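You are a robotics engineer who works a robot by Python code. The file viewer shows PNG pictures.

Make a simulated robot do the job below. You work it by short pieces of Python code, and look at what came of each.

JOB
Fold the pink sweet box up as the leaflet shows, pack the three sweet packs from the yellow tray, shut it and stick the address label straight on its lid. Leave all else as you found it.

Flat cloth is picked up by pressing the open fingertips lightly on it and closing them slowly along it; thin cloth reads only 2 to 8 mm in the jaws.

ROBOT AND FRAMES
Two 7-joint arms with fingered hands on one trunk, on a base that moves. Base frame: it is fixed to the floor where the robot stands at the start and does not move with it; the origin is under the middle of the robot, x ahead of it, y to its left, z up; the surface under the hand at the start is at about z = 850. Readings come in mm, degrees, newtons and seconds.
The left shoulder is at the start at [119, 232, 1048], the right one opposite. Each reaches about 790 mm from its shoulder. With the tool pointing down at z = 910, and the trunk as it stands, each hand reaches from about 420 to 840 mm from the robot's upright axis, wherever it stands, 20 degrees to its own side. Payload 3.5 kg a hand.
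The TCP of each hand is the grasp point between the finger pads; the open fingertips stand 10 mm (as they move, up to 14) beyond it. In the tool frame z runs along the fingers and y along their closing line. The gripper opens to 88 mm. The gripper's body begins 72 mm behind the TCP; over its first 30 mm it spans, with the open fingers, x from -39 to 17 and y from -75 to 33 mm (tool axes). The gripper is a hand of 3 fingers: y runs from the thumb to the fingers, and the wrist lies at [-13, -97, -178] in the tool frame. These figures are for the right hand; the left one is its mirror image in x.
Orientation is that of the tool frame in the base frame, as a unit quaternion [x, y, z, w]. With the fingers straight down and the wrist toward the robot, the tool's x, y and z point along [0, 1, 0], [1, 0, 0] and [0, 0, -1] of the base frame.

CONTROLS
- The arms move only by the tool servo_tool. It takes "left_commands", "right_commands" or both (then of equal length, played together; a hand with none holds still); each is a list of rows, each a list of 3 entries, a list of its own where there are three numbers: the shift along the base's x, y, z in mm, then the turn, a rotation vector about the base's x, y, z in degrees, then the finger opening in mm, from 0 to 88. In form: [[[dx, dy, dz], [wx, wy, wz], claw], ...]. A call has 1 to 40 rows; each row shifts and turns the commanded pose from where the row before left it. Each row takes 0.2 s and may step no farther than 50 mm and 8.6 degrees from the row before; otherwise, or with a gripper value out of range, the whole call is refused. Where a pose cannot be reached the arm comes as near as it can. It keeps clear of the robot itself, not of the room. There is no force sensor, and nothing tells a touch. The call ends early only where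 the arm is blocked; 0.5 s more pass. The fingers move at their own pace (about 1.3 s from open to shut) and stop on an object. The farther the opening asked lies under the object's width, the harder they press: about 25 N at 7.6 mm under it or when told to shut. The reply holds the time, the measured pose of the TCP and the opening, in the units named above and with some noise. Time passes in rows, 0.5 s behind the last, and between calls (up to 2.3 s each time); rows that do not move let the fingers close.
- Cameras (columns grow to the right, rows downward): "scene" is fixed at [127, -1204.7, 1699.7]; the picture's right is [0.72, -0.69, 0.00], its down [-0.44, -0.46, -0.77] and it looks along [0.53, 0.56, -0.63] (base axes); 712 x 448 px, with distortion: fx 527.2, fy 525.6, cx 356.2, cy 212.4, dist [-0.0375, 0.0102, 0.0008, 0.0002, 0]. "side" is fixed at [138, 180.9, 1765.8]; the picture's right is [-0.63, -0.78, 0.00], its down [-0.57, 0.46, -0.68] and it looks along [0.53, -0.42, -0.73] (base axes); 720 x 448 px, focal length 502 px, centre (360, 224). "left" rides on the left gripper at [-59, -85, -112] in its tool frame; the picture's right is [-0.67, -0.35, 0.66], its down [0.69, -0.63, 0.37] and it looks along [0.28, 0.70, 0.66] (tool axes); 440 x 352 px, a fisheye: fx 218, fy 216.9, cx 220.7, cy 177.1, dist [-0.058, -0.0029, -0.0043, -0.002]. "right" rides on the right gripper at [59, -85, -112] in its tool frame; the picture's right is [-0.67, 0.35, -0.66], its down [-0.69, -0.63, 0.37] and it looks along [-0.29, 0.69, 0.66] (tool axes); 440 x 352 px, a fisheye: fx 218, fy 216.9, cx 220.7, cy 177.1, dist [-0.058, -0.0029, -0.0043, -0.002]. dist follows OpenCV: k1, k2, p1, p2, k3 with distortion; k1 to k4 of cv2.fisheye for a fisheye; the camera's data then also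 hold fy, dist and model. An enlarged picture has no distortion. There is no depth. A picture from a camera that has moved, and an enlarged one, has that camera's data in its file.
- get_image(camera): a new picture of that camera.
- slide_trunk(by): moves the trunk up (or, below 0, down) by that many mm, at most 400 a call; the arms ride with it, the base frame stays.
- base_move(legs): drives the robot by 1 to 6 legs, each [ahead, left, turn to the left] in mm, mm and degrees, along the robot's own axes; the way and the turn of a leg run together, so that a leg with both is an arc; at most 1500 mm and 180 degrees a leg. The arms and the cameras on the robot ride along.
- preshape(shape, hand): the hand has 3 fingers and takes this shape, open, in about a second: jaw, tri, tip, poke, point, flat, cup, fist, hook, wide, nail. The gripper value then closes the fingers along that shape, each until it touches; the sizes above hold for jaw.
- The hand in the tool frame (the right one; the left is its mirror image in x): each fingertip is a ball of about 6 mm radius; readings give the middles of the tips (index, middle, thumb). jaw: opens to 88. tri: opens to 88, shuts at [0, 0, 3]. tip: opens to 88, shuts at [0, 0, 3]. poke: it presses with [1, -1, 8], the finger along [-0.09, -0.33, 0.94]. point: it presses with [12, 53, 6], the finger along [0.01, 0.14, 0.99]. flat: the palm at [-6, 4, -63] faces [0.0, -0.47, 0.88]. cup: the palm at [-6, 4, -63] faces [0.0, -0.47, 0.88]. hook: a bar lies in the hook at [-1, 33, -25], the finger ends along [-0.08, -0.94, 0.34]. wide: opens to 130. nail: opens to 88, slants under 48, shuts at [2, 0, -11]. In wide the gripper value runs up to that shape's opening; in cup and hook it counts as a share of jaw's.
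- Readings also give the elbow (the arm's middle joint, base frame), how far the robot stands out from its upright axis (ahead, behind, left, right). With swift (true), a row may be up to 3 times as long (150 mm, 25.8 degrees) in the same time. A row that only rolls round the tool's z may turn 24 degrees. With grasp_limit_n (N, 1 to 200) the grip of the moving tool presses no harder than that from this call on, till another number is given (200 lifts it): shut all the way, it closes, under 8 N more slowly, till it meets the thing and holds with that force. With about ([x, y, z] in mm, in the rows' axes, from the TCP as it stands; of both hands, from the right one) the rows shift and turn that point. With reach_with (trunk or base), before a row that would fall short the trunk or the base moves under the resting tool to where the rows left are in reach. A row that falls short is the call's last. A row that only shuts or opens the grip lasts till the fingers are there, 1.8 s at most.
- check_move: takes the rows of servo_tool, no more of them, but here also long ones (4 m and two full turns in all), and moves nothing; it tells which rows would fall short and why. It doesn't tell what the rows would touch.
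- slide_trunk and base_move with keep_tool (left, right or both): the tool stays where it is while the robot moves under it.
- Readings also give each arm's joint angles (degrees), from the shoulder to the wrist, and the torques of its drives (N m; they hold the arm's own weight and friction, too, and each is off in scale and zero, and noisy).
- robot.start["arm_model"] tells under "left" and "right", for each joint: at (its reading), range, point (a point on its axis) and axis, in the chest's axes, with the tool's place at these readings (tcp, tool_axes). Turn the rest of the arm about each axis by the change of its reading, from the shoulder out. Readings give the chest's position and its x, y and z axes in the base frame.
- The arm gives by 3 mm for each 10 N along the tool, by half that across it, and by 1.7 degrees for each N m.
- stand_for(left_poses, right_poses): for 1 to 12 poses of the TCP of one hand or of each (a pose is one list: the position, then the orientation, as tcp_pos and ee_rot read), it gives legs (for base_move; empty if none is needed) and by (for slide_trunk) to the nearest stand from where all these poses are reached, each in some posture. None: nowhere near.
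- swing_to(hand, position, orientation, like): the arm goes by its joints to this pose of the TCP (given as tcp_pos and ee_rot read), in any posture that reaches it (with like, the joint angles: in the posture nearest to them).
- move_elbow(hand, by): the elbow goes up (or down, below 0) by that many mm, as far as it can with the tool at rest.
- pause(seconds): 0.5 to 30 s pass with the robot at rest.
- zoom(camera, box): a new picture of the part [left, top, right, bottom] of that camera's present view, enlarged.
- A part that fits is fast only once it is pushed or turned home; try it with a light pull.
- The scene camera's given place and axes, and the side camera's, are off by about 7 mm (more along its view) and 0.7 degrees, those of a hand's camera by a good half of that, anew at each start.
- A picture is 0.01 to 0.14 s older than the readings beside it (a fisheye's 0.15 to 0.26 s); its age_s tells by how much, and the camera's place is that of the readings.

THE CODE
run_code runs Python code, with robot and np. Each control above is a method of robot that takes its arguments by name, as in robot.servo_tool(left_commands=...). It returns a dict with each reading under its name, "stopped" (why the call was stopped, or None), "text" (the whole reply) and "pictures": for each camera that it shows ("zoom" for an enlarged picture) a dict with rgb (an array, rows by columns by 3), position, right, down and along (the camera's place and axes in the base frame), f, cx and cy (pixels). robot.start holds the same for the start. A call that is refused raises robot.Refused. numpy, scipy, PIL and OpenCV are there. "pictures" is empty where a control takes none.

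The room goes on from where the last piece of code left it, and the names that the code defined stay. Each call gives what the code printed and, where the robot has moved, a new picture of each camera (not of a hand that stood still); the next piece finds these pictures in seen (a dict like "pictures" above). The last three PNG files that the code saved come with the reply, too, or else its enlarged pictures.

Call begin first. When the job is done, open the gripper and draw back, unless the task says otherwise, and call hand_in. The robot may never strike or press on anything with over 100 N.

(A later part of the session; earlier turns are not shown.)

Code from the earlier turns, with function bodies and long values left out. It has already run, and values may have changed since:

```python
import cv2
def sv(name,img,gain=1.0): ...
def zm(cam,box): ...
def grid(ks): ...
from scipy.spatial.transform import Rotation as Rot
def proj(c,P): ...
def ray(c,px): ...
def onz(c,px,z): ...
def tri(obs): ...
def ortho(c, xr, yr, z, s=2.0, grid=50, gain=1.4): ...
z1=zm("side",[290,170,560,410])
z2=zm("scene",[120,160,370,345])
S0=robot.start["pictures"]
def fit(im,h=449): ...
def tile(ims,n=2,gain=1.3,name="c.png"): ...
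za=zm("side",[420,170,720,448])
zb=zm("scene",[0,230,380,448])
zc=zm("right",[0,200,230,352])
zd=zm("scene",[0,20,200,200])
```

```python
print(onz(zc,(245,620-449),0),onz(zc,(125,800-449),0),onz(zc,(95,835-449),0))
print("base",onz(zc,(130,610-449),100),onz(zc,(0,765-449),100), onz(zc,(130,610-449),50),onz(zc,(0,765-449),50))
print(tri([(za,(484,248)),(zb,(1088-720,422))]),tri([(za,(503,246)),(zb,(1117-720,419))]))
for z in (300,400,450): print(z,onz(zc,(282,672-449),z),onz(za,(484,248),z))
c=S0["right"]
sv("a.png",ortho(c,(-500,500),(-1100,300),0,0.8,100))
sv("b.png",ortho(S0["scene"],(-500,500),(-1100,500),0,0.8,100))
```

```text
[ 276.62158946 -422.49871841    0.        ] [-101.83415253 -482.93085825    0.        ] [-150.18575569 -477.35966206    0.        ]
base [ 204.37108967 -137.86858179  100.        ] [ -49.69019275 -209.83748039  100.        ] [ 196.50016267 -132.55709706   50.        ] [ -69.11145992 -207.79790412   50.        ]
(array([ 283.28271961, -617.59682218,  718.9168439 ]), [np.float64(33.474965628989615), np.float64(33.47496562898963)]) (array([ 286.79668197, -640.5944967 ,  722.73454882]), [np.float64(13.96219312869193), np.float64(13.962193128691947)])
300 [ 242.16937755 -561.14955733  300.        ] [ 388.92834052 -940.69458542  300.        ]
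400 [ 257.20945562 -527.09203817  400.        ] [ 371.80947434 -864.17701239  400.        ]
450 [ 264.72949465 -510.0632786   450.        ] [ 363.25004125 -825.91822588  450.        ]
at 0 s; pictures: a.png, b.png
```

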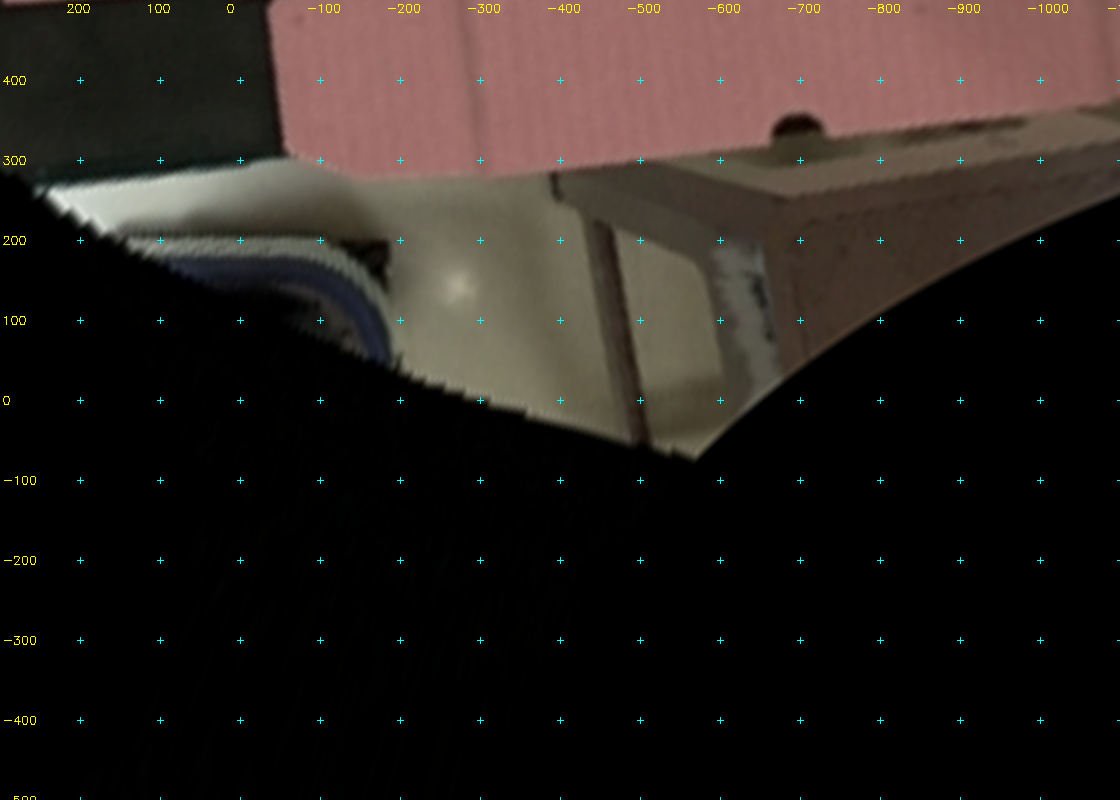

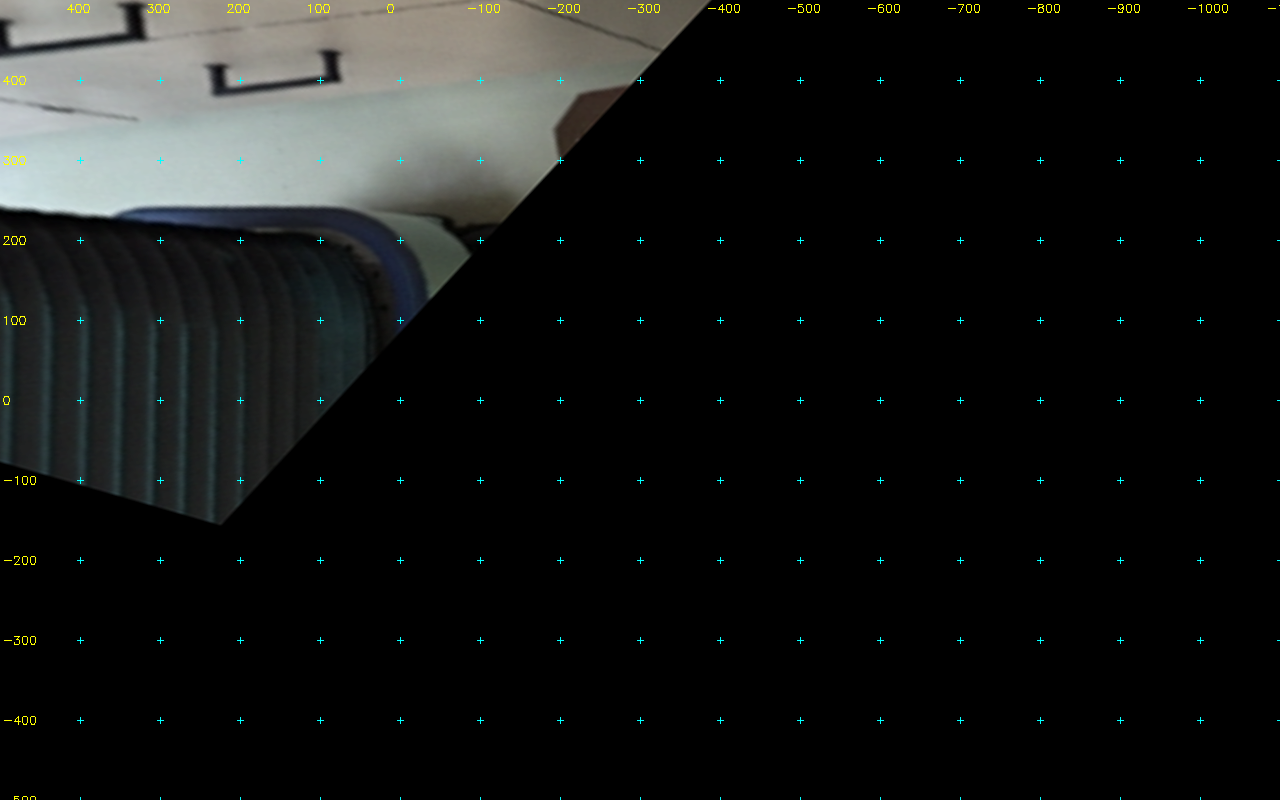

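```python
import time
last=robot.start
def show(r,keys=("left_tcp_pos","left_ee_rot","left_width","right_tcp_pos","right_ee_rot","right_width")):
    print("t",r.get("time"),"stopped",r.get("stopped"),{k:r.get(k) for k in keys})
r=robot.base_move(legs=[[-70,-155,6.3]]); last=r
print(r["text"])
```

```text
time: 1.9
left_tcp_pos: [456.9, 51.6, 1063.1]
left_ee_rot: [0.668, 0.744, 0.001, -0.001]
left_width: 87.8
left_shape: jaw
left_fingertips: [[-4.8, 49.2, 1.5], [9.1, 50.4, 3.2], [0.1, -49.7, 1.1]]
left_joint angles: [110.5, 68.9, -54.5, 111.4, 119.5, -118.2, 106.1]
left_joint torques: [11.05, 2.43, 4.97, -1.99, -0.58, -0.15, 0.07]
left_elbow: [228.8, 289.6, 1138.2]
right_tcp_pos: [432.1, -424.5, 1087.9]
right_ee_rot: [0.668, 0.744, 0.001, -0.002]
right_width: 87.8
right_shape: jaw
right_fingertips: [[4.8, 49.1, 2.5], [-9.2, 50.1, 3.1], [-0.2, -49.4, 1.4]]
right_joint angles: [86.6, 101.5, -28.2, 119.1, -119.2, 109.9, -169.2]
right_joint torques: [4.61, 4.74, 4.73, -2.72, -0.39, -0.38, 0.12]
right_elbow: [181.4, -650.8, 1134.0]
trunk travel left (down, up): [-125.0, 329.0]
robot x, y, heading: [-63.8, -162.9, 6.3]
stands out: [601.0, 250.0, 483.0, 583.0]
chest position: [-4.4, -156.6, 1039.2]
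chest axes: [[0.9531, 0.1036, -0.2843], [-0.1075, 0.9942, 0.0018], [0.2829, 0.0288, 0.9587]]
at 2 s; pictures: scene, right, left, side
```

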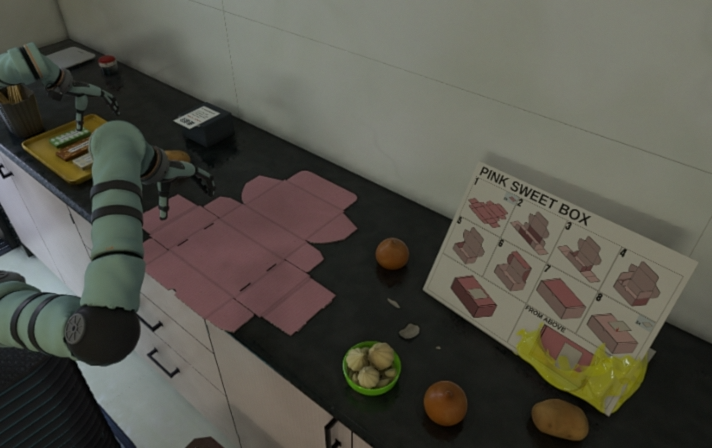

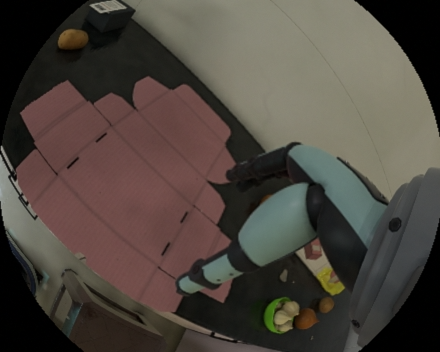

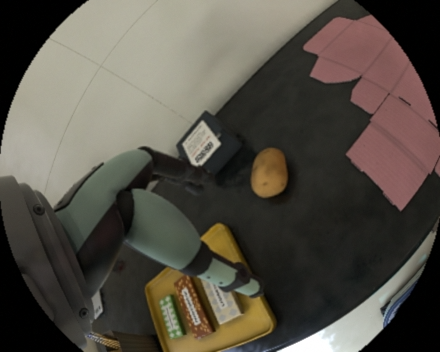

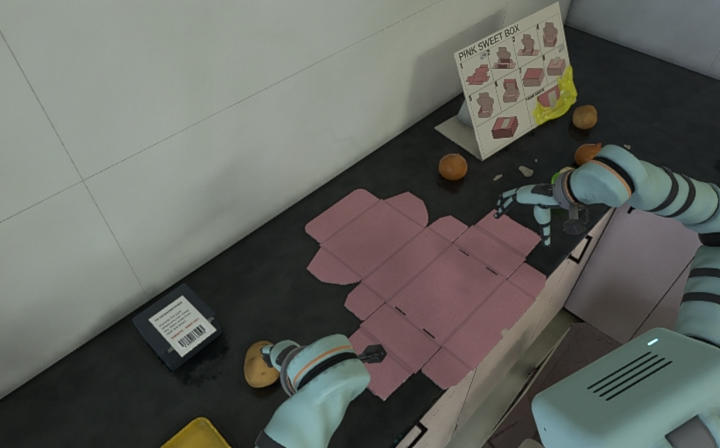

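```python
A0=np.radians(6.3)
RW=Rot.from_euler('z',A0).as_matrix()   # W -> base
def W2B(p): return np.asarray(p,float)@RW.T
def B2W(p): return np.asarray(p,float)@RW
def rv(v): return Rot.from_rotvec(np.radians(np.asarray(v,float))).as_matrix()
def Rx(a): return rv([a,0,0])
def Ry(a): return rv([0,a,0])
def Rz(a): return rv([0,0,a])
DOWN=np.array([[0,1,0],[1,0,0],[0,0,-1.]]).T
HN={'L':'left','R':'right'}
def meas(h,r=None):
    r=r or last
    return B2W(r[HN[h]+"_tcp_pos"]), RW.T@Rot.from_quat(r[HN[h]+"_ee_rot"]).as_matrix()
cmd={}
grip={'L':88,'R':88}
def sync(h=None):
    for k in ([h] if h else 'LR'): cmd[k]=meas(k)
sync()
def upd(r):
    global last
    last=r
    if r.get("stopped"): print("STOPPED:",r["stopped"])
    return r
def angd(Ra,Rb): return np.degrees(np.linalg.norm(Rot.from_matrix(Rb@Ra.T).as_rotvec()))
def dense(h,wps,step,ang,start=None):
    p,R=start or cmd[h]; g=grip[h]; out=[]
    for w in wps:
        p1=np.array(w[0],float) if w[0] is not None else p
        R1=w[1] if len(w)>1 and w[1] is not None else R
        g1=w[2] if len(w)>2 and w[2] is not None else g
        n=max(1,int(np.ceil(np.linalg.norm(p1-p)/step-1e-6)),int(np.ceil(angd(R,R1)/ang-1e-6)))
        if len(w)>3: n=max(n,w[3])
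        d=Rot.from_matrix(R1@R.T).as_rotvec()
        for i in range(1,n+1):
            out.append((p+(p1-p)*i/n,Rot.from_rotvec(d*i/n).as_matrix()@R,g1))
        p,R,g=p1,R1,g1
    return out
def torows(h,path,start=None):
    p,R=start or cmd[h]; rows=[]
    for p1,R1,g in path:
        rows.append([W2B(p1-p).tolist(),W2B(np.degrees(Rot.from_matrix(R1@R.T).as_rotvec())).tolist(),float(g)])
        p,R=p1,R1
    return rows
def rep(hs='LR'):
    for h in hs:
        p,R=meas(h)
        print(h,"pos",p.round(1),"err",(p-cmd[h][0]).round(1),"rerr",np.degrees(Rot.from_matrix(R@cmd[h][1].T).as_rotvec()).round(1),"w",last[HN[h]+"_width"],"q",last[HN[h]+"_joint angles"])
def mv(L=None,R=None,step=30,ang=7,quiet=False,**kw):
    paths={}
    if L is not None: paths['L']=dense('L',L,step,ang)
    if R is not None: paths['R']=dense('R',R,step,ang)
    n=max(len(p) for p in paths.values())
    for h in paths: paths[h]+= [paths[h][-1]]*(n-len(paths[h]))
    for i in range(0,n,40):
        args={HN[h]+"_commands":torows(h,paths[h][i:i+40]) for h in paths}
        r=upd(robot.servo_tool(**args,**kw))
        for h in paths:
            e=paths[h][i:i+40][-1]; cmd[h]=(e[0],e[1]); grip[h]=e[2]
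        if r.get("stopped"):
            rep(paths.keys()); print(r["text"][:400])
            for h in paths: sync(h)
            raise RuntimeError("stopped")
    if not quiet: rep(paths.keys())
    return r
def chk(h,wps,step=140,ang=25):
    path=dense(h,wps,step,ang)
    r=robot.check_move(**{HN[h]+"_commands":torows(h,path)})
    return r["text"]
print(meas('L'),meas('R'))
print(chk('R',[((450,-400,1000),DOWN)]))
print(chk('L',[((450,-400,900),DOWN)]))
print(chk('L',[((450,-400,900),Rz(-40)@DOWN)]))
print(chk('R',[((330,-400,860),DOWN)]))
print(chk('R',[((480,-700,860),DOWN)]))
print(chk('R',[((800,-400,860),DOWN)]))
```

```text
(array([ 459.803051  ,    1.15077856, 1063.1       ]), array([[ 2.41056567e-03,  9.99997082e-01,  1.58845435e-04],
       [ 9.99993105e-01, -2.41100471e-03,  2.82429754e-03],
       [ 2.82467227e-03,  1.52036185e-04, -9.99995999e-01]])) (array([ 382.90831379, -469.35262141, 1087.9       ]), array([[ 0.00241332,  0.9999964 , -0.00117388],
       [ 0.99998779, -0.00240823,  0.00431586],
       [ 0.00431301, -0.00118428, -0.99999   ]]))
every row is in reach
right fingertips at the last pose, as now bent (base frame): [[539.0, -336.0, 1000.0], [542.0, -350.0, 999.0], [441.0, -352.0, 1001.0]]
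left hand would fall short: row 4 (row 4: the arm would meet the robot's body; short by 29.0 mm and 0.0 degrees; no clear posture reaches the last pose from here; it does with the base 0.0 mm ahead and -100.0 to the left; it does with the tool turned by [-9.0, -12.0, 0.0] degrees about the base axes; with reach_with the robot looks for a place from which the rows are in reach)
left fingertips at the last pose, as now bent (base frame): [[539.0, -347.0, 899.0], [538.0, -333.0, 898.0], [440.0, -353.0, 900.0]]
every row is in reach
left fingertips at the last pose, as now bent (base frame): [[527.0, -379.0, 899.0], [536.0, -367.0, 898.0], [448.0, -319.0, 900.0]]
right hand would fall short: row 2 (row 2: joint 4 at its end (1 is at the shoulder); short by 74.0 mm and 0.0 degrees; the last pose is in reach with the trunk moved by 50.0 mm; with reach_with the robot looks for a place from which the rows are in reach)
right fingertips at the last pose, as now bent (base frame): [[420.0, -350.0, 859.0], [422.0, -363.0, 859.0], [322.0, -365.0, 860.0]]
right hand would fall short: row 2, 3 (row 2: joint 7 at its end (1 is at the shoulder); short by 24.0 mm and 0.0 degrees; another posture of the arm reaches the last pose; with reach_with the robot looks for a place from which the rows are in reach)
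right fingertips at the last pose, as now bent (base frame): [[602.0, -631.0, 859.0], [604.0, -645.0, 858.0], [504.0, -647.0, 860.0]]
right hand would fall short: row 4 (row 4: joint 7 at its end (1 is at the shoulder); short by 120.0 mm and 0.0 degrees; no clear posture reaches the last pose from here; it does with the base 200.0 mm ahead and 0.0 to the left; with reach_with the robot looks for a place from which the rows are in reach)
right fingertips at the last pose, as now bent (base frame): [[887.0, -298.0, 859.0], [889.0, -312.0, 858.0], [789.0, -314.0, 860.0]]
at 2 s; pictures: scene, side
```

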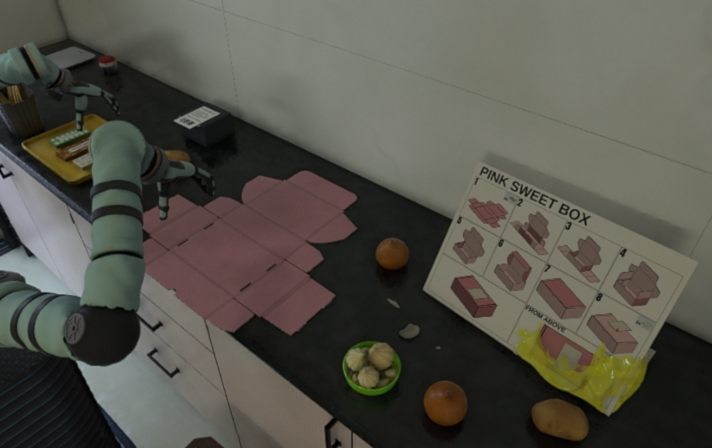

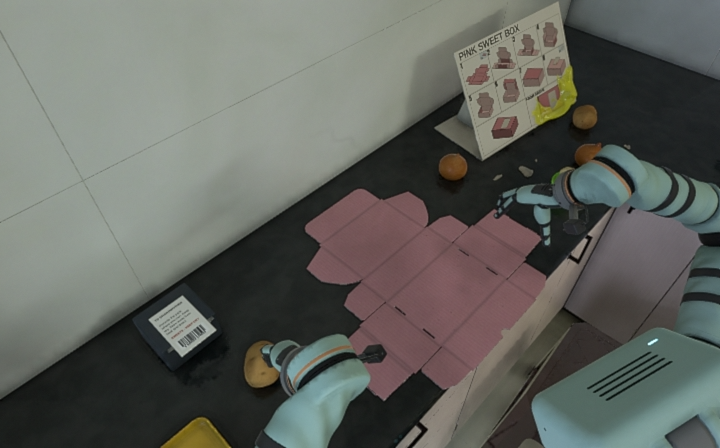

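```python
AM=robot.start["arm_model"]
def chest(r=None):
    r=r or last
    return B2W(r["chest position"]), RW.T@np.array(r["chest axes"]).T
def rodr(a,t):
    K=np.array([[0,-a[2],a[1]],[a[2],0,-a[0]],[-a[1],a[0],0]]);return np.eye(3)+np.sin(t)*K+(1-np.cos(t))*K@K
MD={h:dict(at=np.array(AM[HN[h]]["at"]),rg=np.array(AM[HN[h]]["range"]),pt=np.array(AM[HN[h]]["point"]),ax=np.array([np.array(a)/np.linalg.norm(a) for a in AM[HN[h]]["axis"]]),tcp=np.array(AM[HN[h]]["tcp"]),R=Rot.from_matrix(np.array(AM[HN[h]]["tool_axes"]).T).as_matrix()) for h in 'LR'}
def fk(h,q,ch=None,full=False):
    m=MD[h];t,R=ch or chest();t=t.copy()
    pts=[];axs=[]
    for i in range(7):
        pts.append(R@m['pt'][i]+t);axs.append(R@m['ax'][i])
        Ri=rodr(m['ax'][i],np.radians(q[i]-m['at'][i]))
        t=t+R@(m['pt'][i]-Ri@m['pt'][i]);R=R@Ri
    p=R@m['tcp']+t;Rt=R@m['R']
    return (p,Rt,np.array(pts),np.array(axs)) if full else (p,Rt)
def ik(h,p,R,q0,ch=None,it=60,center=0.0):
    ch=ch or chest();m=MD[h];q=np.array(q0,float);lo=m['rg'][:,0]+2;hi=m['rg'][:,1]-2
    for k in range(it):
        pp,RR,pts,axs=fk(h,q,ch,True)
        e=np.r_[(p-pp)/200,Rot.from_matrix(R@RR.T).as_rotvec()]
        if np.linalg.norm(e)<1e-3 and (center==0 or k>25): break
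        J=np.vstack([np.cross(axs,pp-pts).T/200,axs.T])
        Ji=J.T@np.linalg.inv(J@J.T+1e-3*np.eye(6))
        dq=Ji@e
        if center and k<=25:
            x=(q-(lo+hi)/2)/((hi-lo)/2)
            dq+=(np.eye(7)-Ji@J)@(-center*x**5)
        dq*=min(1,0.35/np.abs(dq).max())
        q=np.clip(q+np.degrees(dq),lo,hi)
    return q,np.linalg.norm(e)
def margin(h,q):
    m=MD[h];return np.minimum(q-m['rg'][:,0],m['rg'][:,1]-q)
def sols(h,p,R,n=25,ch=None,seed=0):
    rng=np.random.default_rng(seed);m=MD[h];out=[]
    for i in range(n):
        q,e=ik(h,np.array(p,float),R,rng.uniform(m['rg'][:,0],m['rg'][:,1]),ch,center=0.5)
        if e<3e-3 and all(np.abs(q-o).max()>25 for o in out): out.append(q)
    return sorted(out,key=lambda q:-margin(h,q).min())
def psols(h,p,R,**k):
    for q in sols(h,p,R,**k):
        pts=fk(h,q,k.get('ch'),True)[2]
        print(h,q.round(0),"marg",margin(h,q).min().round(0),"elbow",pts[3].round(0),"wrist",pts[5].round(0))
for h in 'LR':
    p,R=fk(h,last[HN[h]+"_joint angles"]);print(p-meas(h)[0],angd(R,meas(h)[1]))
print(chest())
t=time.time()
psols('R',(470,-400,870),DOWN);print()
psols('R',(470,-400,870),Rz(60)@DOWN);print()
psols('R',(470,-400,870),Rz(90)@DOWN);print()
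psols('L',(470,-250,870),DOWN);print()
psols('L',(470,-250,870),Rz(-90)@DOWN);print(time.time()-t)
```

```text
[-6.11706529 -0.04559318  3.73389927] 0.14110678857765016
[-4.30343526  0.13524529  3.7128882 ] 0.22407889542956005
(array([ -21.55782132, -155.17145466, 1039.2       ]), array([[ 0.95871266,  0.00224705,  0.2843519 ],
       [-0.00161342,  0.99999242, -0.00241776],
       [-0.2843    ,  0.0018    ,  0.9587    ]]))
R [  59.   68.  -30.  120.   85. -103.   87.] marg 24.0 elbow [ 205. -632.  970.] wrist [ 373. -413. 1048.]
R [ 95.  84. -78. 122.  82. -74.  91.] marg 22.0 elbow [ 201. -638. 1096.] wrist [ 373. -413. 1048.]
R [ 103.   85.  -87.  122. -138.   71. -128.] marg 22.0 elbow [ 201. -634. 1112.] wrist [ 373. -413. 1048.]
R [ 65. -17.  39. 121.  96. 145.  89.] marg 6.0 elbow [ 232. -273.  840.] wrist [ 373. -413. 1048.]
R [  65.  -17.   39.  121.   31. -145.   24.] marg 6.0 elbow [ 232. -271.  841.] wrist [ 373. -413. 1048.]
R [-41. 141.  49. 113.  83. -48.  89.] marg 6.0 elbow [ 186. -583. 1183.] wrist [ 373. -413. 1048.]
R [140. -21. 134. 121. -37. -75. -60.] marg 2.0 elbow [ 238. -171. 1122.] wrist [ 373. -413. 1048.]

R [  53.   59.  -13.  102.  116. -100.    8.] marg 42.0 elbow [ 205. -616.  926.] wrist [ 432. -490. 1048.]
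R [  60.   73.  -31.  102. -106.   81.  134.] marg 38.0 elbow [ 196. -642.  989.] wrist [ 433. -490. 1048.]
R [ 99.  86. -86. 104. -75.  52. 135.] marg 37.0 elbow [ 194. -640. 1104.] wrist [ 433. -490. 1048.]
R [ 87.  85. -71. 104. 128. -57. -13.] marg 36.0 elbow [ 193. -646. 1079.] wrist [ 432. -490. 1048.]
R [127.  -7. 124. 103.  67. 125.   8.] marg 16.0 elbow [ 298. -243. 1106.] wrist [ 433. -490. 1048.]
R [ 127.   -7.  124.  103.  -25. -126.  -83.] marg 16.0 elbow [ 298. -243. 1104.] wrist [ 433. -490. 1048.]
R [-42. 143.  41.  94. -28.  39. 108.] marg 4.0 elbow [ 193. -579. 1179.] wrist [ 432. -490. 1048.]

R [ 75.  72. -49.  89. -88.  90.  93.] marg 55.0 elbow [ 226. -624. 1023.] wrist [ 483. -497. 1048.]
R [ 97.  78. -83.  89. -67.  76.  89.] marg 55.0 elbow [ 226. -620. 1089.] wrist [ 483. -497. 1048.]
R [  65.   64.  -30.   88.  139. -105.  -23.] marg 25.0 elbow [ 230. -612.  972.] wrist [ 483. -497. 1048.]
R [ 128.    1.  129.   89.  -36. -133.  -98.] marg 18.0 elbow [ 311. -278. 1120.] wrist [ 483. -497. 1048.]
R [128.   1. 130.  89.  45. 133. -17.] marg 17.0 elbow [ 311. -279. 1121.] wrist [ 483. -497. 1048.]
R [ 133.   69. -139.   88.  -25.   61.   68.] marg 8.0 elbow [ 240. -565. 1186.] wrist [ 483. -497. 1048.]

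L [ 101.   20.  -67.   89.   86. -115.  124.] marg 43.0 elbow [ 338.   47. 1022.] wrist [ 373. -237. 1048.]
L [ 131.   22. -106.   89. -124.   75.  -99.] marg 39.0 elbow [ 311.   16. 1169.] wrist [ 373. -237. 1048.]
L [  73.   -8.  -27.   87.   51. -142.  101.] marg 15.0 elbow [262. -37. 875.] wrist [ 373. -237. 1048.]
L [ 113.   23.  -82.   89. -151.  100. -117.] marg 13.0 elbow [ 337.   46. 1083.] wrist [ 373. -237. 1048.]
L [  86.   10.  -47.   88.  156.  134. -160.] marg 8.0 elbow [316.  23. 939.] wrist [ 373. -237. 1048.]

L [ 120.   32. -100.   75.  -55.   48.  126.] marg 46.0 elbow [ 332.   79. 1124.] wrist [ 483. -153. 1048.]
L [ 97.  28. -62.  75. 118. -75.  -6.] marg 46.0 elbow [ 339.   94. 1015.] wrist [ 483. -153. 1048.]
L [100.  30. -68.  75. -97.  71. 132.] marg 40.0 elbow [ 340.   96. 1032.] wrist [ 483. -153. 1048.]
L [  83.   15.  -34.   74.  104. -102.    2.] marg 38.0 elbow [320.  56. 937.] wrist [ 483. -153. 1048.]
L [ 141.   18. -140.   74. -142.  -43.  -74.] marg 7.0 elbow [ 290.   -4. 1200.] wrist [ 483. -153. 1048.]
6.751901388168335
at 2 s; pictures: none, as the robot has not moved
```

```python
r=upd(robot.slide_trunk(by=100)); sync(); print(chest()); rep()
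def swing(h,p,R,like=None):
    kw={} if like is None else dict(like=[float(x) for x in like])
    r=upd(robot.swing_to(hand=HN[h],position=W2B(p).tolist(),orientation=Rot.from_matrix(RW@R).as_quat().tolist(),**kw))
    cmd[h]=(np.array(p,float),R); rep(h); sync(h); return r
psols('R',(450,-450,1100),Rz(20)@DOWN)
```

```text
(array([ -63.18029763, -153.99694799, 1149.2       ]), array([[ 9.89755258e-01,  2.04825718e-03,  1.42567731e-01],
       [-2.02232426e-03,  1.00001437e+00, -8.49703172e-04],
       [-1.42500000e-01,  6.00000000e-04,  9.89800000e-01]]))
L pos [ 460.9    1.9 1160.6] err [0. 0. 0.] rerr [0. 0. 0.] w 87.8 q [108.7, 66.1, -69.0, 103.3, 111.9, -101.5, 94.2]
R pos [ 385.3 -468.4 1185.9] err [0. 0. 0.] rerr [0. 0. 0.] w 87.8 q [85.5, 93.8, -41.1, 113.9, -122.7, 104.8, -168.3]
R [  62.   74.  -23.  104.  110. -100.   50.] marg 40.0 elbow [ 157. -644. 1145.] wrist [ 363. -495. 1278.]
R [ 126.   -9.  111.  105.  -33. -113.  -52.] marg 14.0 elbow [ 241. -236. 1257.] wrist [ 363. -495. 1278.]
R [124.  -9. 109. 105.  73. 115.  54.] marg 14.0 elbow [ 244. -235. 1248.] wrist [ 363. -495. 1278.]
R [-41. 135.  52.  96. 129. -51.  25.] marg 12.0 elbow [ 100. -606. 1312.] wrist [ 363. -495. 1278.]
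R [ 107.  -12.   87.  106.   -1. -141.  -25.] marg 11.0 elbow [ 263. -248. 1171.] wrist [ 363. -495. 1278.]
R [  59.   70.  -17.  104. -137.  106.  165.] marg 7.0 elbow [ 165. -636. 1125.] wrist [ 363. -495. 1278.]
at 4 s; pictures: scene, right, left, side
```

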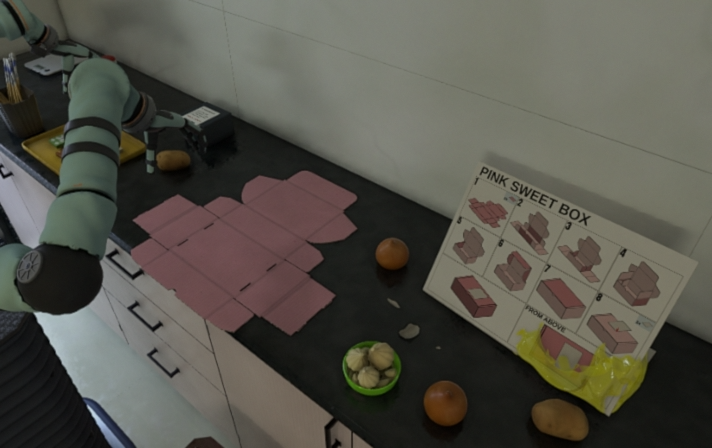

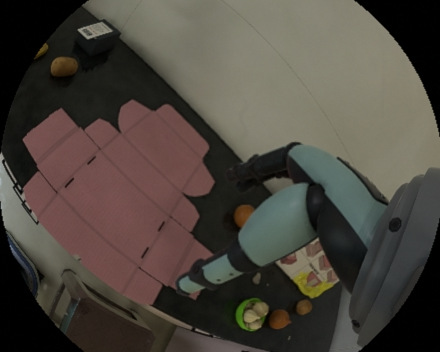

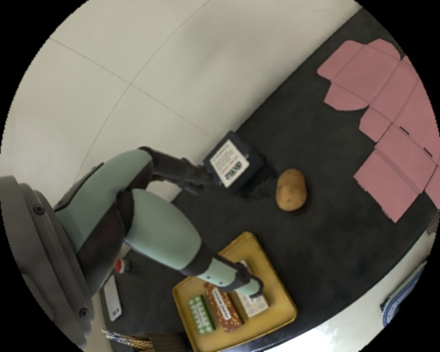

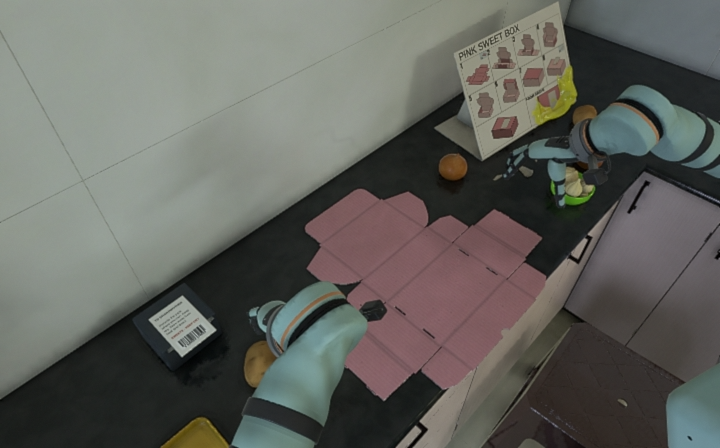

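```python
swing('R',(420,-450,1150),Rz(20)@DOWN,like=[80,80,-50,108,105,-90,55])
CAL={k:np.zeros(6) for k in ('scene','side','left','right')}
def toW(c,cam,tool=None):
    c=dict(c)
    for k in ("position","right","down","along"): c[k]=B2W(c[k])
    c['cam']=cam
    if cam in('left','right'): c['tool']=meas('L' if cam=='left' else 'R')
    c['raw']={k:c[k].copy() for k in ("position","right","down","along")}
    return corr(c)
def corr(c,x=None):
    x=CAL[c['cam']] if x is None else x
    c=dict(c);F=c['tool'][1] if 'tool' in c else np.eye(3)
    dR=F@rv(x[3:6])@F.T
    c['position']=c['raw']['position']+F@x[:3]
    for k in ("right","down","along"): c[k]=dR@c['raw'][k]
    return c
def img(cam):
    r=robot.get_image(camera=cam); return toW(r["pictures"][cam],cam)
SZ={'scene':(712,448),'side':(720,448),'left':(440,352),'right':(440,352)}
def zoomW(cam,box): return toW(zm(cam,[int(round(b)) for b in box]),cam)
def look(cam,P,rad,c=None):
    c=c or img(cam);P=np.array(P,float)
    uv=proj(c,P)[0];d=np.linalg.norm(P-c['position']);h=max(rad/d*c['f'],20)
    W,H=SZ[cam]
    hw=h*(1.3 if cam in('scene','side') else 1)
    hw=min(hw,W/2);h=min(h,H/2)
    x=np.clip(uv[0],hw,W-hw);y=np.clip(uv[1],h,H-h)
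    return zoomW(cam,[x-hw,y-h,x+hw,y+h])
views=[]
C0=np.array([474,-410,853.])
def calviews(cam,pts=((474,-410),),rad=200):
    c=img(cam)
    for p in pts: views.append(look(cam,(p[0],p[1],853),rad,c))
calviews('scene',[(474,-300),(474,-520),(680,-410)],130)
calviews('side',[(474,-300),(474,-520),(680,-410)],130)
calviews('right',rad=170)
for p,R in [((470,-420,1050),Rz(50)@DOWN),((520,-470,1020),Rz(90)@DOWN),((420,-330,1050),Rz(0)@DOWN),((430,-420,1000),Rz(30)@Ry(15)@DOWN),((420,-520,1100),Rz(40)@DOWN)]:
    print(chk('R',[(p,R)])[:60])
```

```text
R pos [ 420.5 -450.7 1149.1] err [ 0.5 -0.7 -0.9] rerr [-0.   0.2  0.1] w 87.7 q [79.7, 89.2, -43.5, 108.1, 120.2, -88.6, 48.6]
every row is in reach
right fingertips at the last pose, as 
every row is in reach
right fingertips at the last pose, as 
every row is in reach
right fingertips at the last pose, as 
every row is in reach
right fingertips at the last pose, as 
every row is in reach
right fingertips at the last pose, as
at 9 s; pictures: scene, right, side, 043_zoom.png, 044_zoom.png, 046_zoom.png
```

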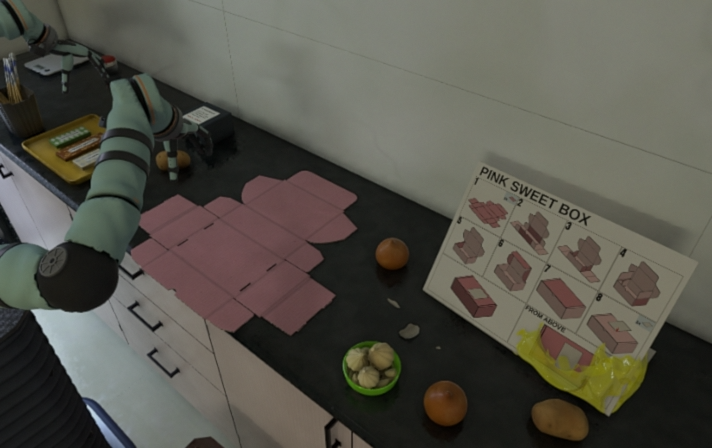

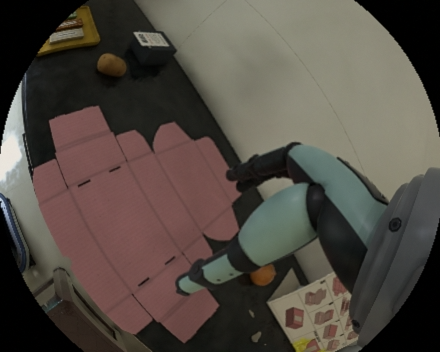

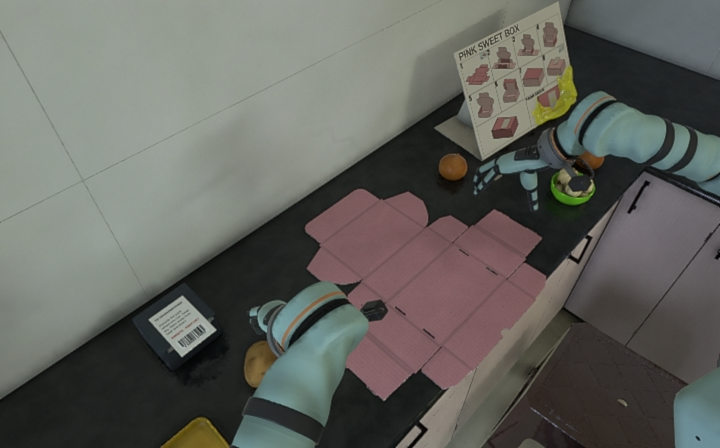

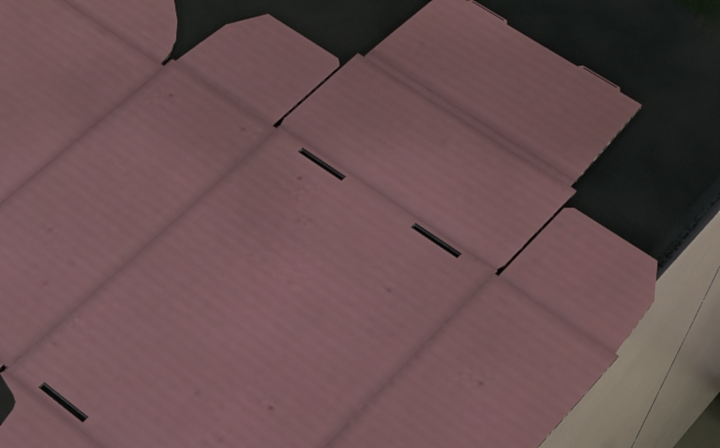

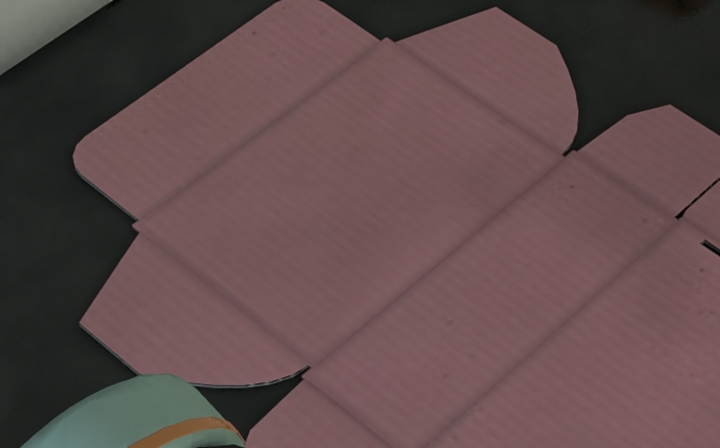

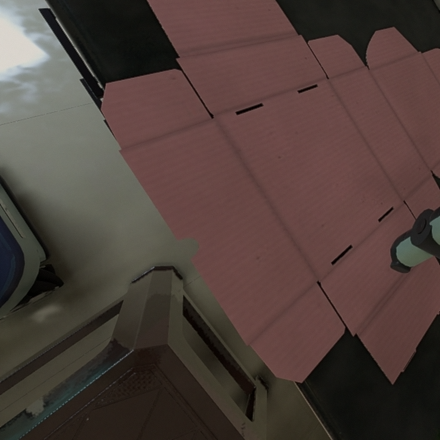

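```python
for p,R in [((470,-420,1050),Rz(50)@DOWN),((520,-470,1020),Rz(90)@DOWN),((420,-330,1050),Rz(0)@DOWN),((430,-420,1000),Rz(30)@Ry(15)@DOWN),((420,-520,1100),Rz(40)@DOWN)]:
    mv(R=[(p,R)]); upd(robot.pause(seconds=0.5))
    calviews('right',[(474,-300),(474,-520)],90)
mv(R=[((400,-620,1150),Rz(40)@DOWN)])
for p,R in [((470,-250,1050),Rz(-50)@DOWN),((520,-300,1020),Rz(-90)@DOWN),((450,-330,1050),Rz(-25)@DOWN),((450,-330,1000),Rz(-50)@Ry(15)@DOWN),((430,-150,1100),Rz(-40)@DOWN)]:
    t=chk('L',[(p,R)]);print(t[:100])
    if not t.startswith("every"): continue
    mv(L=[(p,R)]); upd(robot.pause(seconds=0.5))
    calviews('left',[(474,-300),(474,-520)],90)
tile([v['rgb'] for v in views[7:]],n=5,gain=1.2)
```

```text
R pos [ 469.1 -421.8 1051. ] err [-0.9 -1.8  1. ] rerr [ 0.3 -0.1 -0.1] w 87.7 q [67.2, 73.8, -40.8, 93.9, 122.9, -81.0, 6.7]
R pos [ 520.5 -471.7 1021.6] err [ 0.5 -1.7  1.6] rerr [ 0.2 -0.1  0. ] w 87.7 q [79.1, 53.3, -41.3, 43.2, 148.7, -121.8, -38.9]
R pos [ 419.5 -329.6 1049.9] err [-0.5  0.4 -0.1] rerr [-0.4 -0.5 -0.1] w 87.7 q [85.3, 69.8, -60.0, 122.4, 95.4, -100.5, 103.8]
R pos [ 428.3 -418.8 1000.4] err [-1.7  1.2  0.4] rerr [ 0.2 -0.1  0.2] w 87.7 q [71.7, 75.3, -52.8, 104.3, 113.0, -88.3, 41.2]
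R pos [ 418.9 -518.  1102.2] err [-1.1  2.   2.2] rerr [ 0.4 -0.3 -0.1] w 87.7 q [61.5, 94.3, -36.4, 98.1, 134.6, -79.2, 4.9]
R pos [ 400.7 -617.4 1148.6] err [ 0.7  2.6 -1.4] rerr [ 0.2 -0.4 -0.2] w 87.7 q [61.8, 99.1, -33.8, 80.6, 149.6, -94.3, -6.6]
every row is in reach
left fingertips at the last pose, as now bent (base frame): [[524.0, -234.0, 1
L pos [ 472.  -250.4 1051. ] err [ 2.  -0.4  1. ] rerr [ 0.  -0.1 -0. ] w 87.8 q [96.5, 27.2, -62.5, 78.4, 97.4, -77.6, 44.5]
left hand would fall short: row 2 (row 2: the arm is stretched; short by 9.0 mm and 5.0 degrees; the
every row is in reach
left fingertips at the last pose, as now bent (base frame): [[526.0, -298.0, 1
L pos [ 448.5 -328.2 1056.3] err [-1.5  1.8  6.3] rerr [-0.1 -0.2 -0. ] w 87.8 q [107.8, 12.9, -71.3, 70.2, 91.0, -86.1, 84.0]
every row is in reach
left fingertips at the last pose, as now bent (base frame): [[511.0, -314.0, 9
L pos [ 447.9 -328.5 1006.1] err [-2.1  1.5  6.1] rerr [-0.2 -0.1  0.2] w 87.8 q [102.8, 3.2, -64.2, 47.2, 105.1, -88.7, 40.9]
every row is in reach
left fingertips at the last pose, as now bent (base frame): [[479.0, -132.0, 1
L pos [ 428.3 -149.1 1103.1] err [-1.7  0.9  3.1] rerr [ 0.2 -0.3  0.3] w 87.8 q [96.2, 46.7, -58.6, 102.6, 103.0, -88.5, 64.8]
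at 34 s; pictures: scene, right, left, side
```

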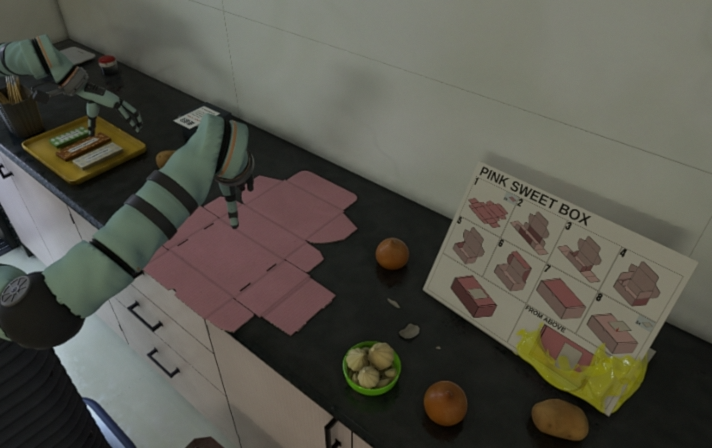

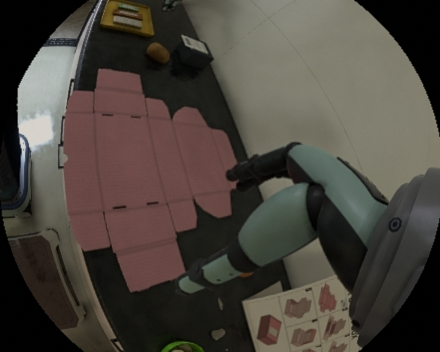

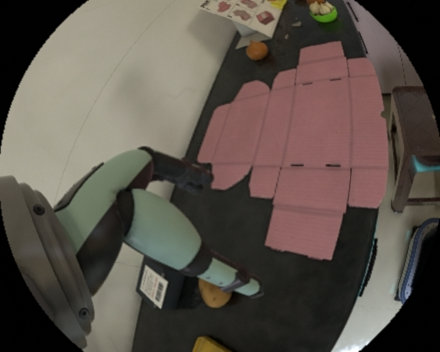

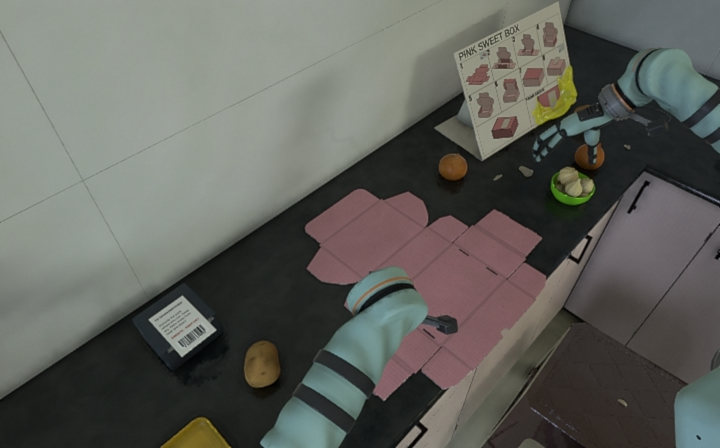

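```python
def pinkness(im):
    im=im.astype(np.float32)+4
    return np.clip(((im[...,0]-im[...,1])/(im.mean())-0.0),0,None)
def pk(im):
    im=im.astype(np.float32); d=im[...,0]-im[...,1]
    return np.clip(d/max(np.percentile(d,85),10),0,1)
def orth(c,ctr,half,z,s=3):
    return ortho(c,(ctr[0]-half,ctr[0]+half),(ctr[1]-half,ctr[1]+half),z,s,0,1.0)
sv("a.png",np.maximum.reduce([ortho(v,(300,860),(-750,-100),853,2,50,1.0) for v in views[:3]]),1.4)
print(len(views),[v['cam'] for v in views])
```

```text
25 ['scene', 'scene', 'scene', 'side', 'side', 'side', 'right', 'right', 'right', 'right', 'right', 'right', 'right', 'right', 'right', 'right', 'right', 'left', 'left', 'left', 'left', 'left', 'left', 'left', 'left']
at 34 s; pictures: a.png
```

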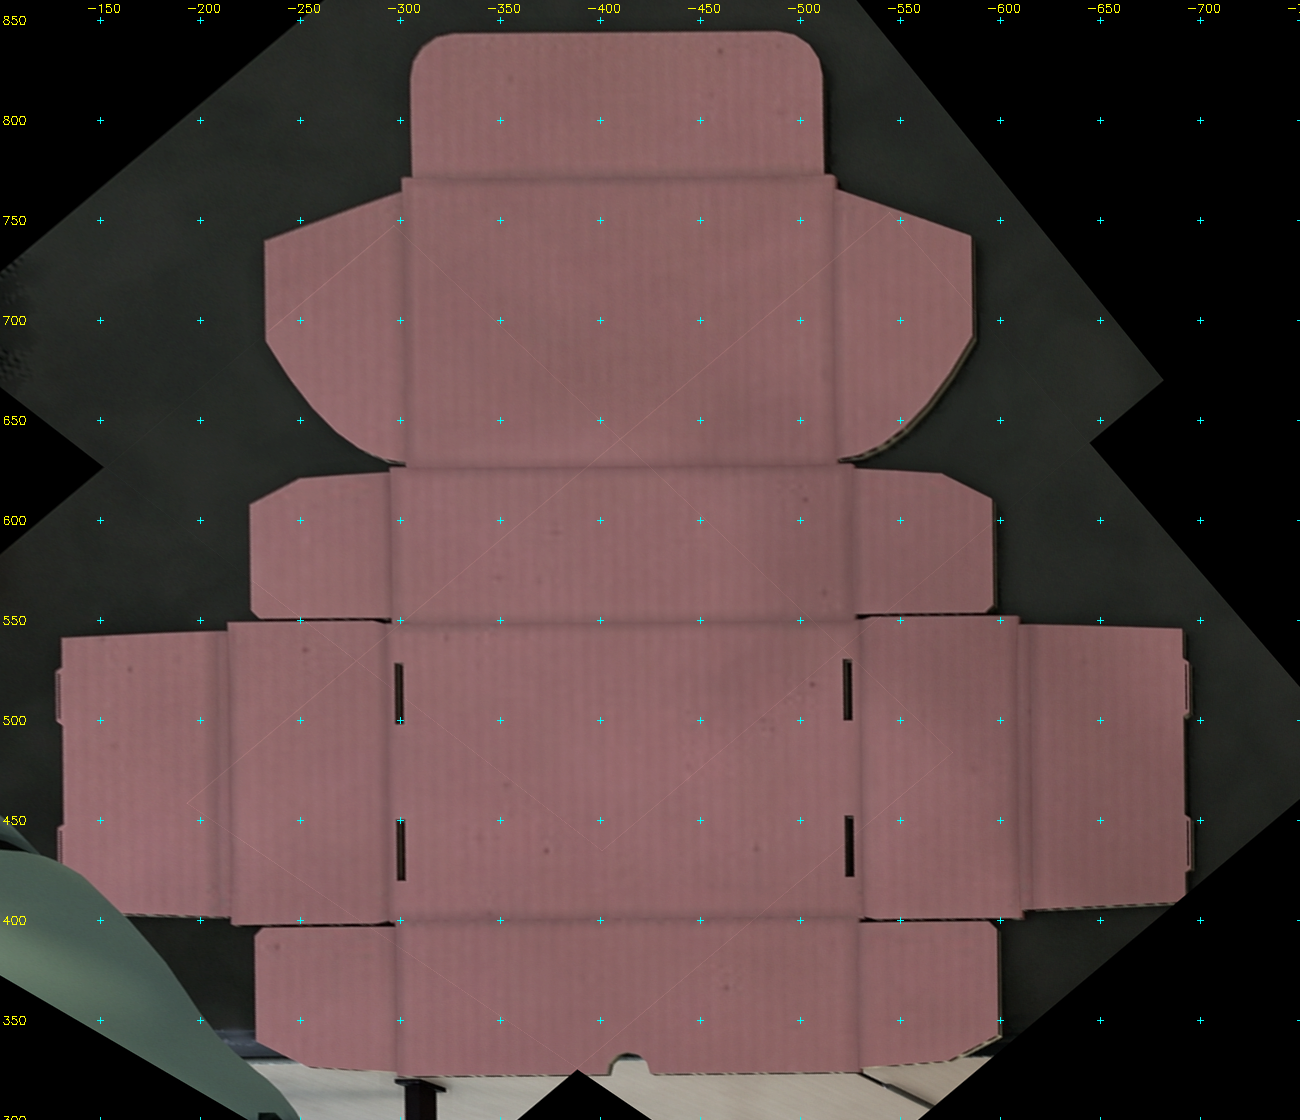

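```python
from scipy.optimize import least_squares
feat=[(513,-299),(435,-300),(515,-523),(436,-524),(628,-298),(629,-522),(549,-222),(553,-600),(398,-224),(400,-602),(328,-414),(740,-232),(742,-585),(768,-302),(770,-517),(541,-131),(545,-692),(608,-225),(610,-596),(835,-310),(836,-505)]
def inview(c,P,m=14):
    P=np.array(P,float)
    Q=P+np.array([[m,m,0],[-m,m,0],[m,-m,0],[-m,-m,0]])
    uv=proj(c,Q);H,W=c['rgb'].shape[:2]
    return ((Q-c['position'])@c['along']>0).all() and (uv>=0).all() and (uv[:,0]<W).all() and (uv[:,1]<H).all()
def mos(ctr,half):
    return np.maximum.reduce([orth(v,ctr,half,853) for v in views[:3]])
T=[pk(mos(f,22)) for f in feat]
def match(offs,srch):
    obs=[]
    for i,v0 in enumerate(views):
        v=corr(v0)
        for j,f in enumerate(feat):
            g=offs(v,j)
            if not inview(v,(g[0],g[1],g[2]),22): continue
            I=pk(orth(v,g,22+srch,g[2]))
            m=cv2.matchTemplate(I,T[j],cv2.TM_CCOEFF_NORMED)
            _,mx,_,l=cv2.minMaxLoc(m)
            if mx<0.8 or min(l)==0 or max(l)>=m.shape[0]-1: continue
            x,y=l
            dx=0.5*(m[y,x-1]-m[y,x+1])/(m[y,x-1]-2*m[y,x]+m[y,x+1]);dy=0.5*(m[y-1,x]-m[y+1,x])/(m[y-1,x]-2*m[y,x]+m[y+1,x])
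            P=np.array([g[0]+srch-(y+dy)/3,g[1]+srch-(x+dx)/3,g[2]])
            obs.append((i,j,proj(v,P)[0],mx))
    return obs
obs=match(lambda v,j:(feat[j][0],feat[j][1]-(20 if v['cam']=='side' else 0 if v['cam']=='scene' else 10),853),18)
print(len(obs))
cams=['scene','side','left','right']
def solve(obs):
    nv=len(views)
    def res(x):
        cal={k:x[6*i:6*i+6] for i,k in enumerate(cams)};zz=x[24];F=x[25:25+2*len(feat)].reshape(-1,2)
        vs=[corr(v,cal[v['cam']]) for v in views];out=[]
        for i,j,uv,mx in obs:
            P=np.array([F[j,0],F[j,1],zz]);v=vs[i]
            out+=list((proj(v,P)[0]-uv)*np.linalg.norm(P-v['position'])/v['f']/0.5)
        for k in cams:
            s=1 if k in('scene','side') else 0.55
            out+=list(cal[k][:3]/(6*s))+list(cal[k][3:]/(0.6*s))
        out+=list(((F-np.array(feat))/50).ravel())
        return np.array(out)
    x0=np.r_[np.concatenate([CAL[k] for k in cams]),853,np.array(feat,float).ravel()]
    s=least_squares(res,x0,loss='soft_l1',max_nfev=15)
    return s
s=solve(obs);x=s.x
for i,k in enumerate(cams): CAL[k]=x[6*i:6*i+6];print(k,CAL[k].round(2))
print("z",x[24]);F=x[25:].reshape(-1,2);print(F.round(1))
e=s.fun[:2*len(obs)].reshape(-1,2)*0.5
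for i in range(len(views)):
    ee=e[[k for k,o in enumerate(obs) if o[0]==i]]
    if len(ee): print(i,views[i]['cam'],len(ee),ee.mean(0).round(1),np.abs(ee).max().round(1))
```

```text
110
scene [ 0.01 -0.   -0.01 -0.   -0.02  0.01]
side [-0.03  0.15  0.06  0.61  0.06  0.25]
left [-0.54 -0.13 -0.04 -0.06 -0.34  0.18]
right [ 0.33  1.14  0.44 -0.78  0.72 -0.54]
z 853.2275671247435
[[ 513.  -299.4]
 [ 435.  -300.4]
 [ 515.  -523.2]
 [ 436.3 -524.3]
 [ 628.  -298. ]
 [ 629.  -522. ]
 [ 549.1 -222.1]
 [ 552.9 -600.2]
 [ 397.9 -224.2]
 [ 400.4 -601.8]
 [ 327.8 -414.3]
 [ 740.1 -232.1]
 [ 742.  -585. ]
 [ 768.  -302. ]
 [ 770.  -516.9]
 [ 541.1 -131. ]
 [ 545.1 -692. ]
 [ 608.  -225.1]
 [ 609.9 -596.3]
 [ 835.  -310.1]
 [ 836.  -505. ]]
0 scene 7 [ 0. -0.] 0.2
1 scene 7 [0. 0.] 0.4
2 scene 7 [-0.  0.] 0.1
3 side 5 [-2.1  2.5] 11.7
4 side 5 [ 0.7 -0.3] 1.1
5 side 6 [-0.1  0. ] 1.1
6 right 12 [-0.2  1.1] 3.0
7 right 4 [ 0.7 -1.5] 2.0
8 right 4 [-0.1 -1.8] 4.0
9 right 3 [2.9 0.8] 3.1
10 right 5 [ 4.  -4.2] 6.3
11 right 2 [-4.7 -0.8] 5.2
12 right 1 [-1.3  3.4] 3.4
13 right 3 [-2.3 -3.7] 3.9
14 right 1 [ 1.5 -1.8] 1.8
15 right 5 [-0.7  2.1] 3.9
16 right 2 [-1.  -0.4] 1.1
17 left 3 [ 1.  -1.5] 2.2
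18 left 5 [ 0. -3.] 3.3
19 left 2 [-0.6  0.1] 0.8
20 left 5 [-0.2 -0. ] 1.0
21 left 3 [1.8 1. ] 3.0
22 left 5 [ 1.5 -1.8] 2.1
23 left 3 [-0.2  1.7] 2.9
24 left 5 [-0.3  1.2] 1.9
at 34 s; pictures: none, as the robot has not moved
```

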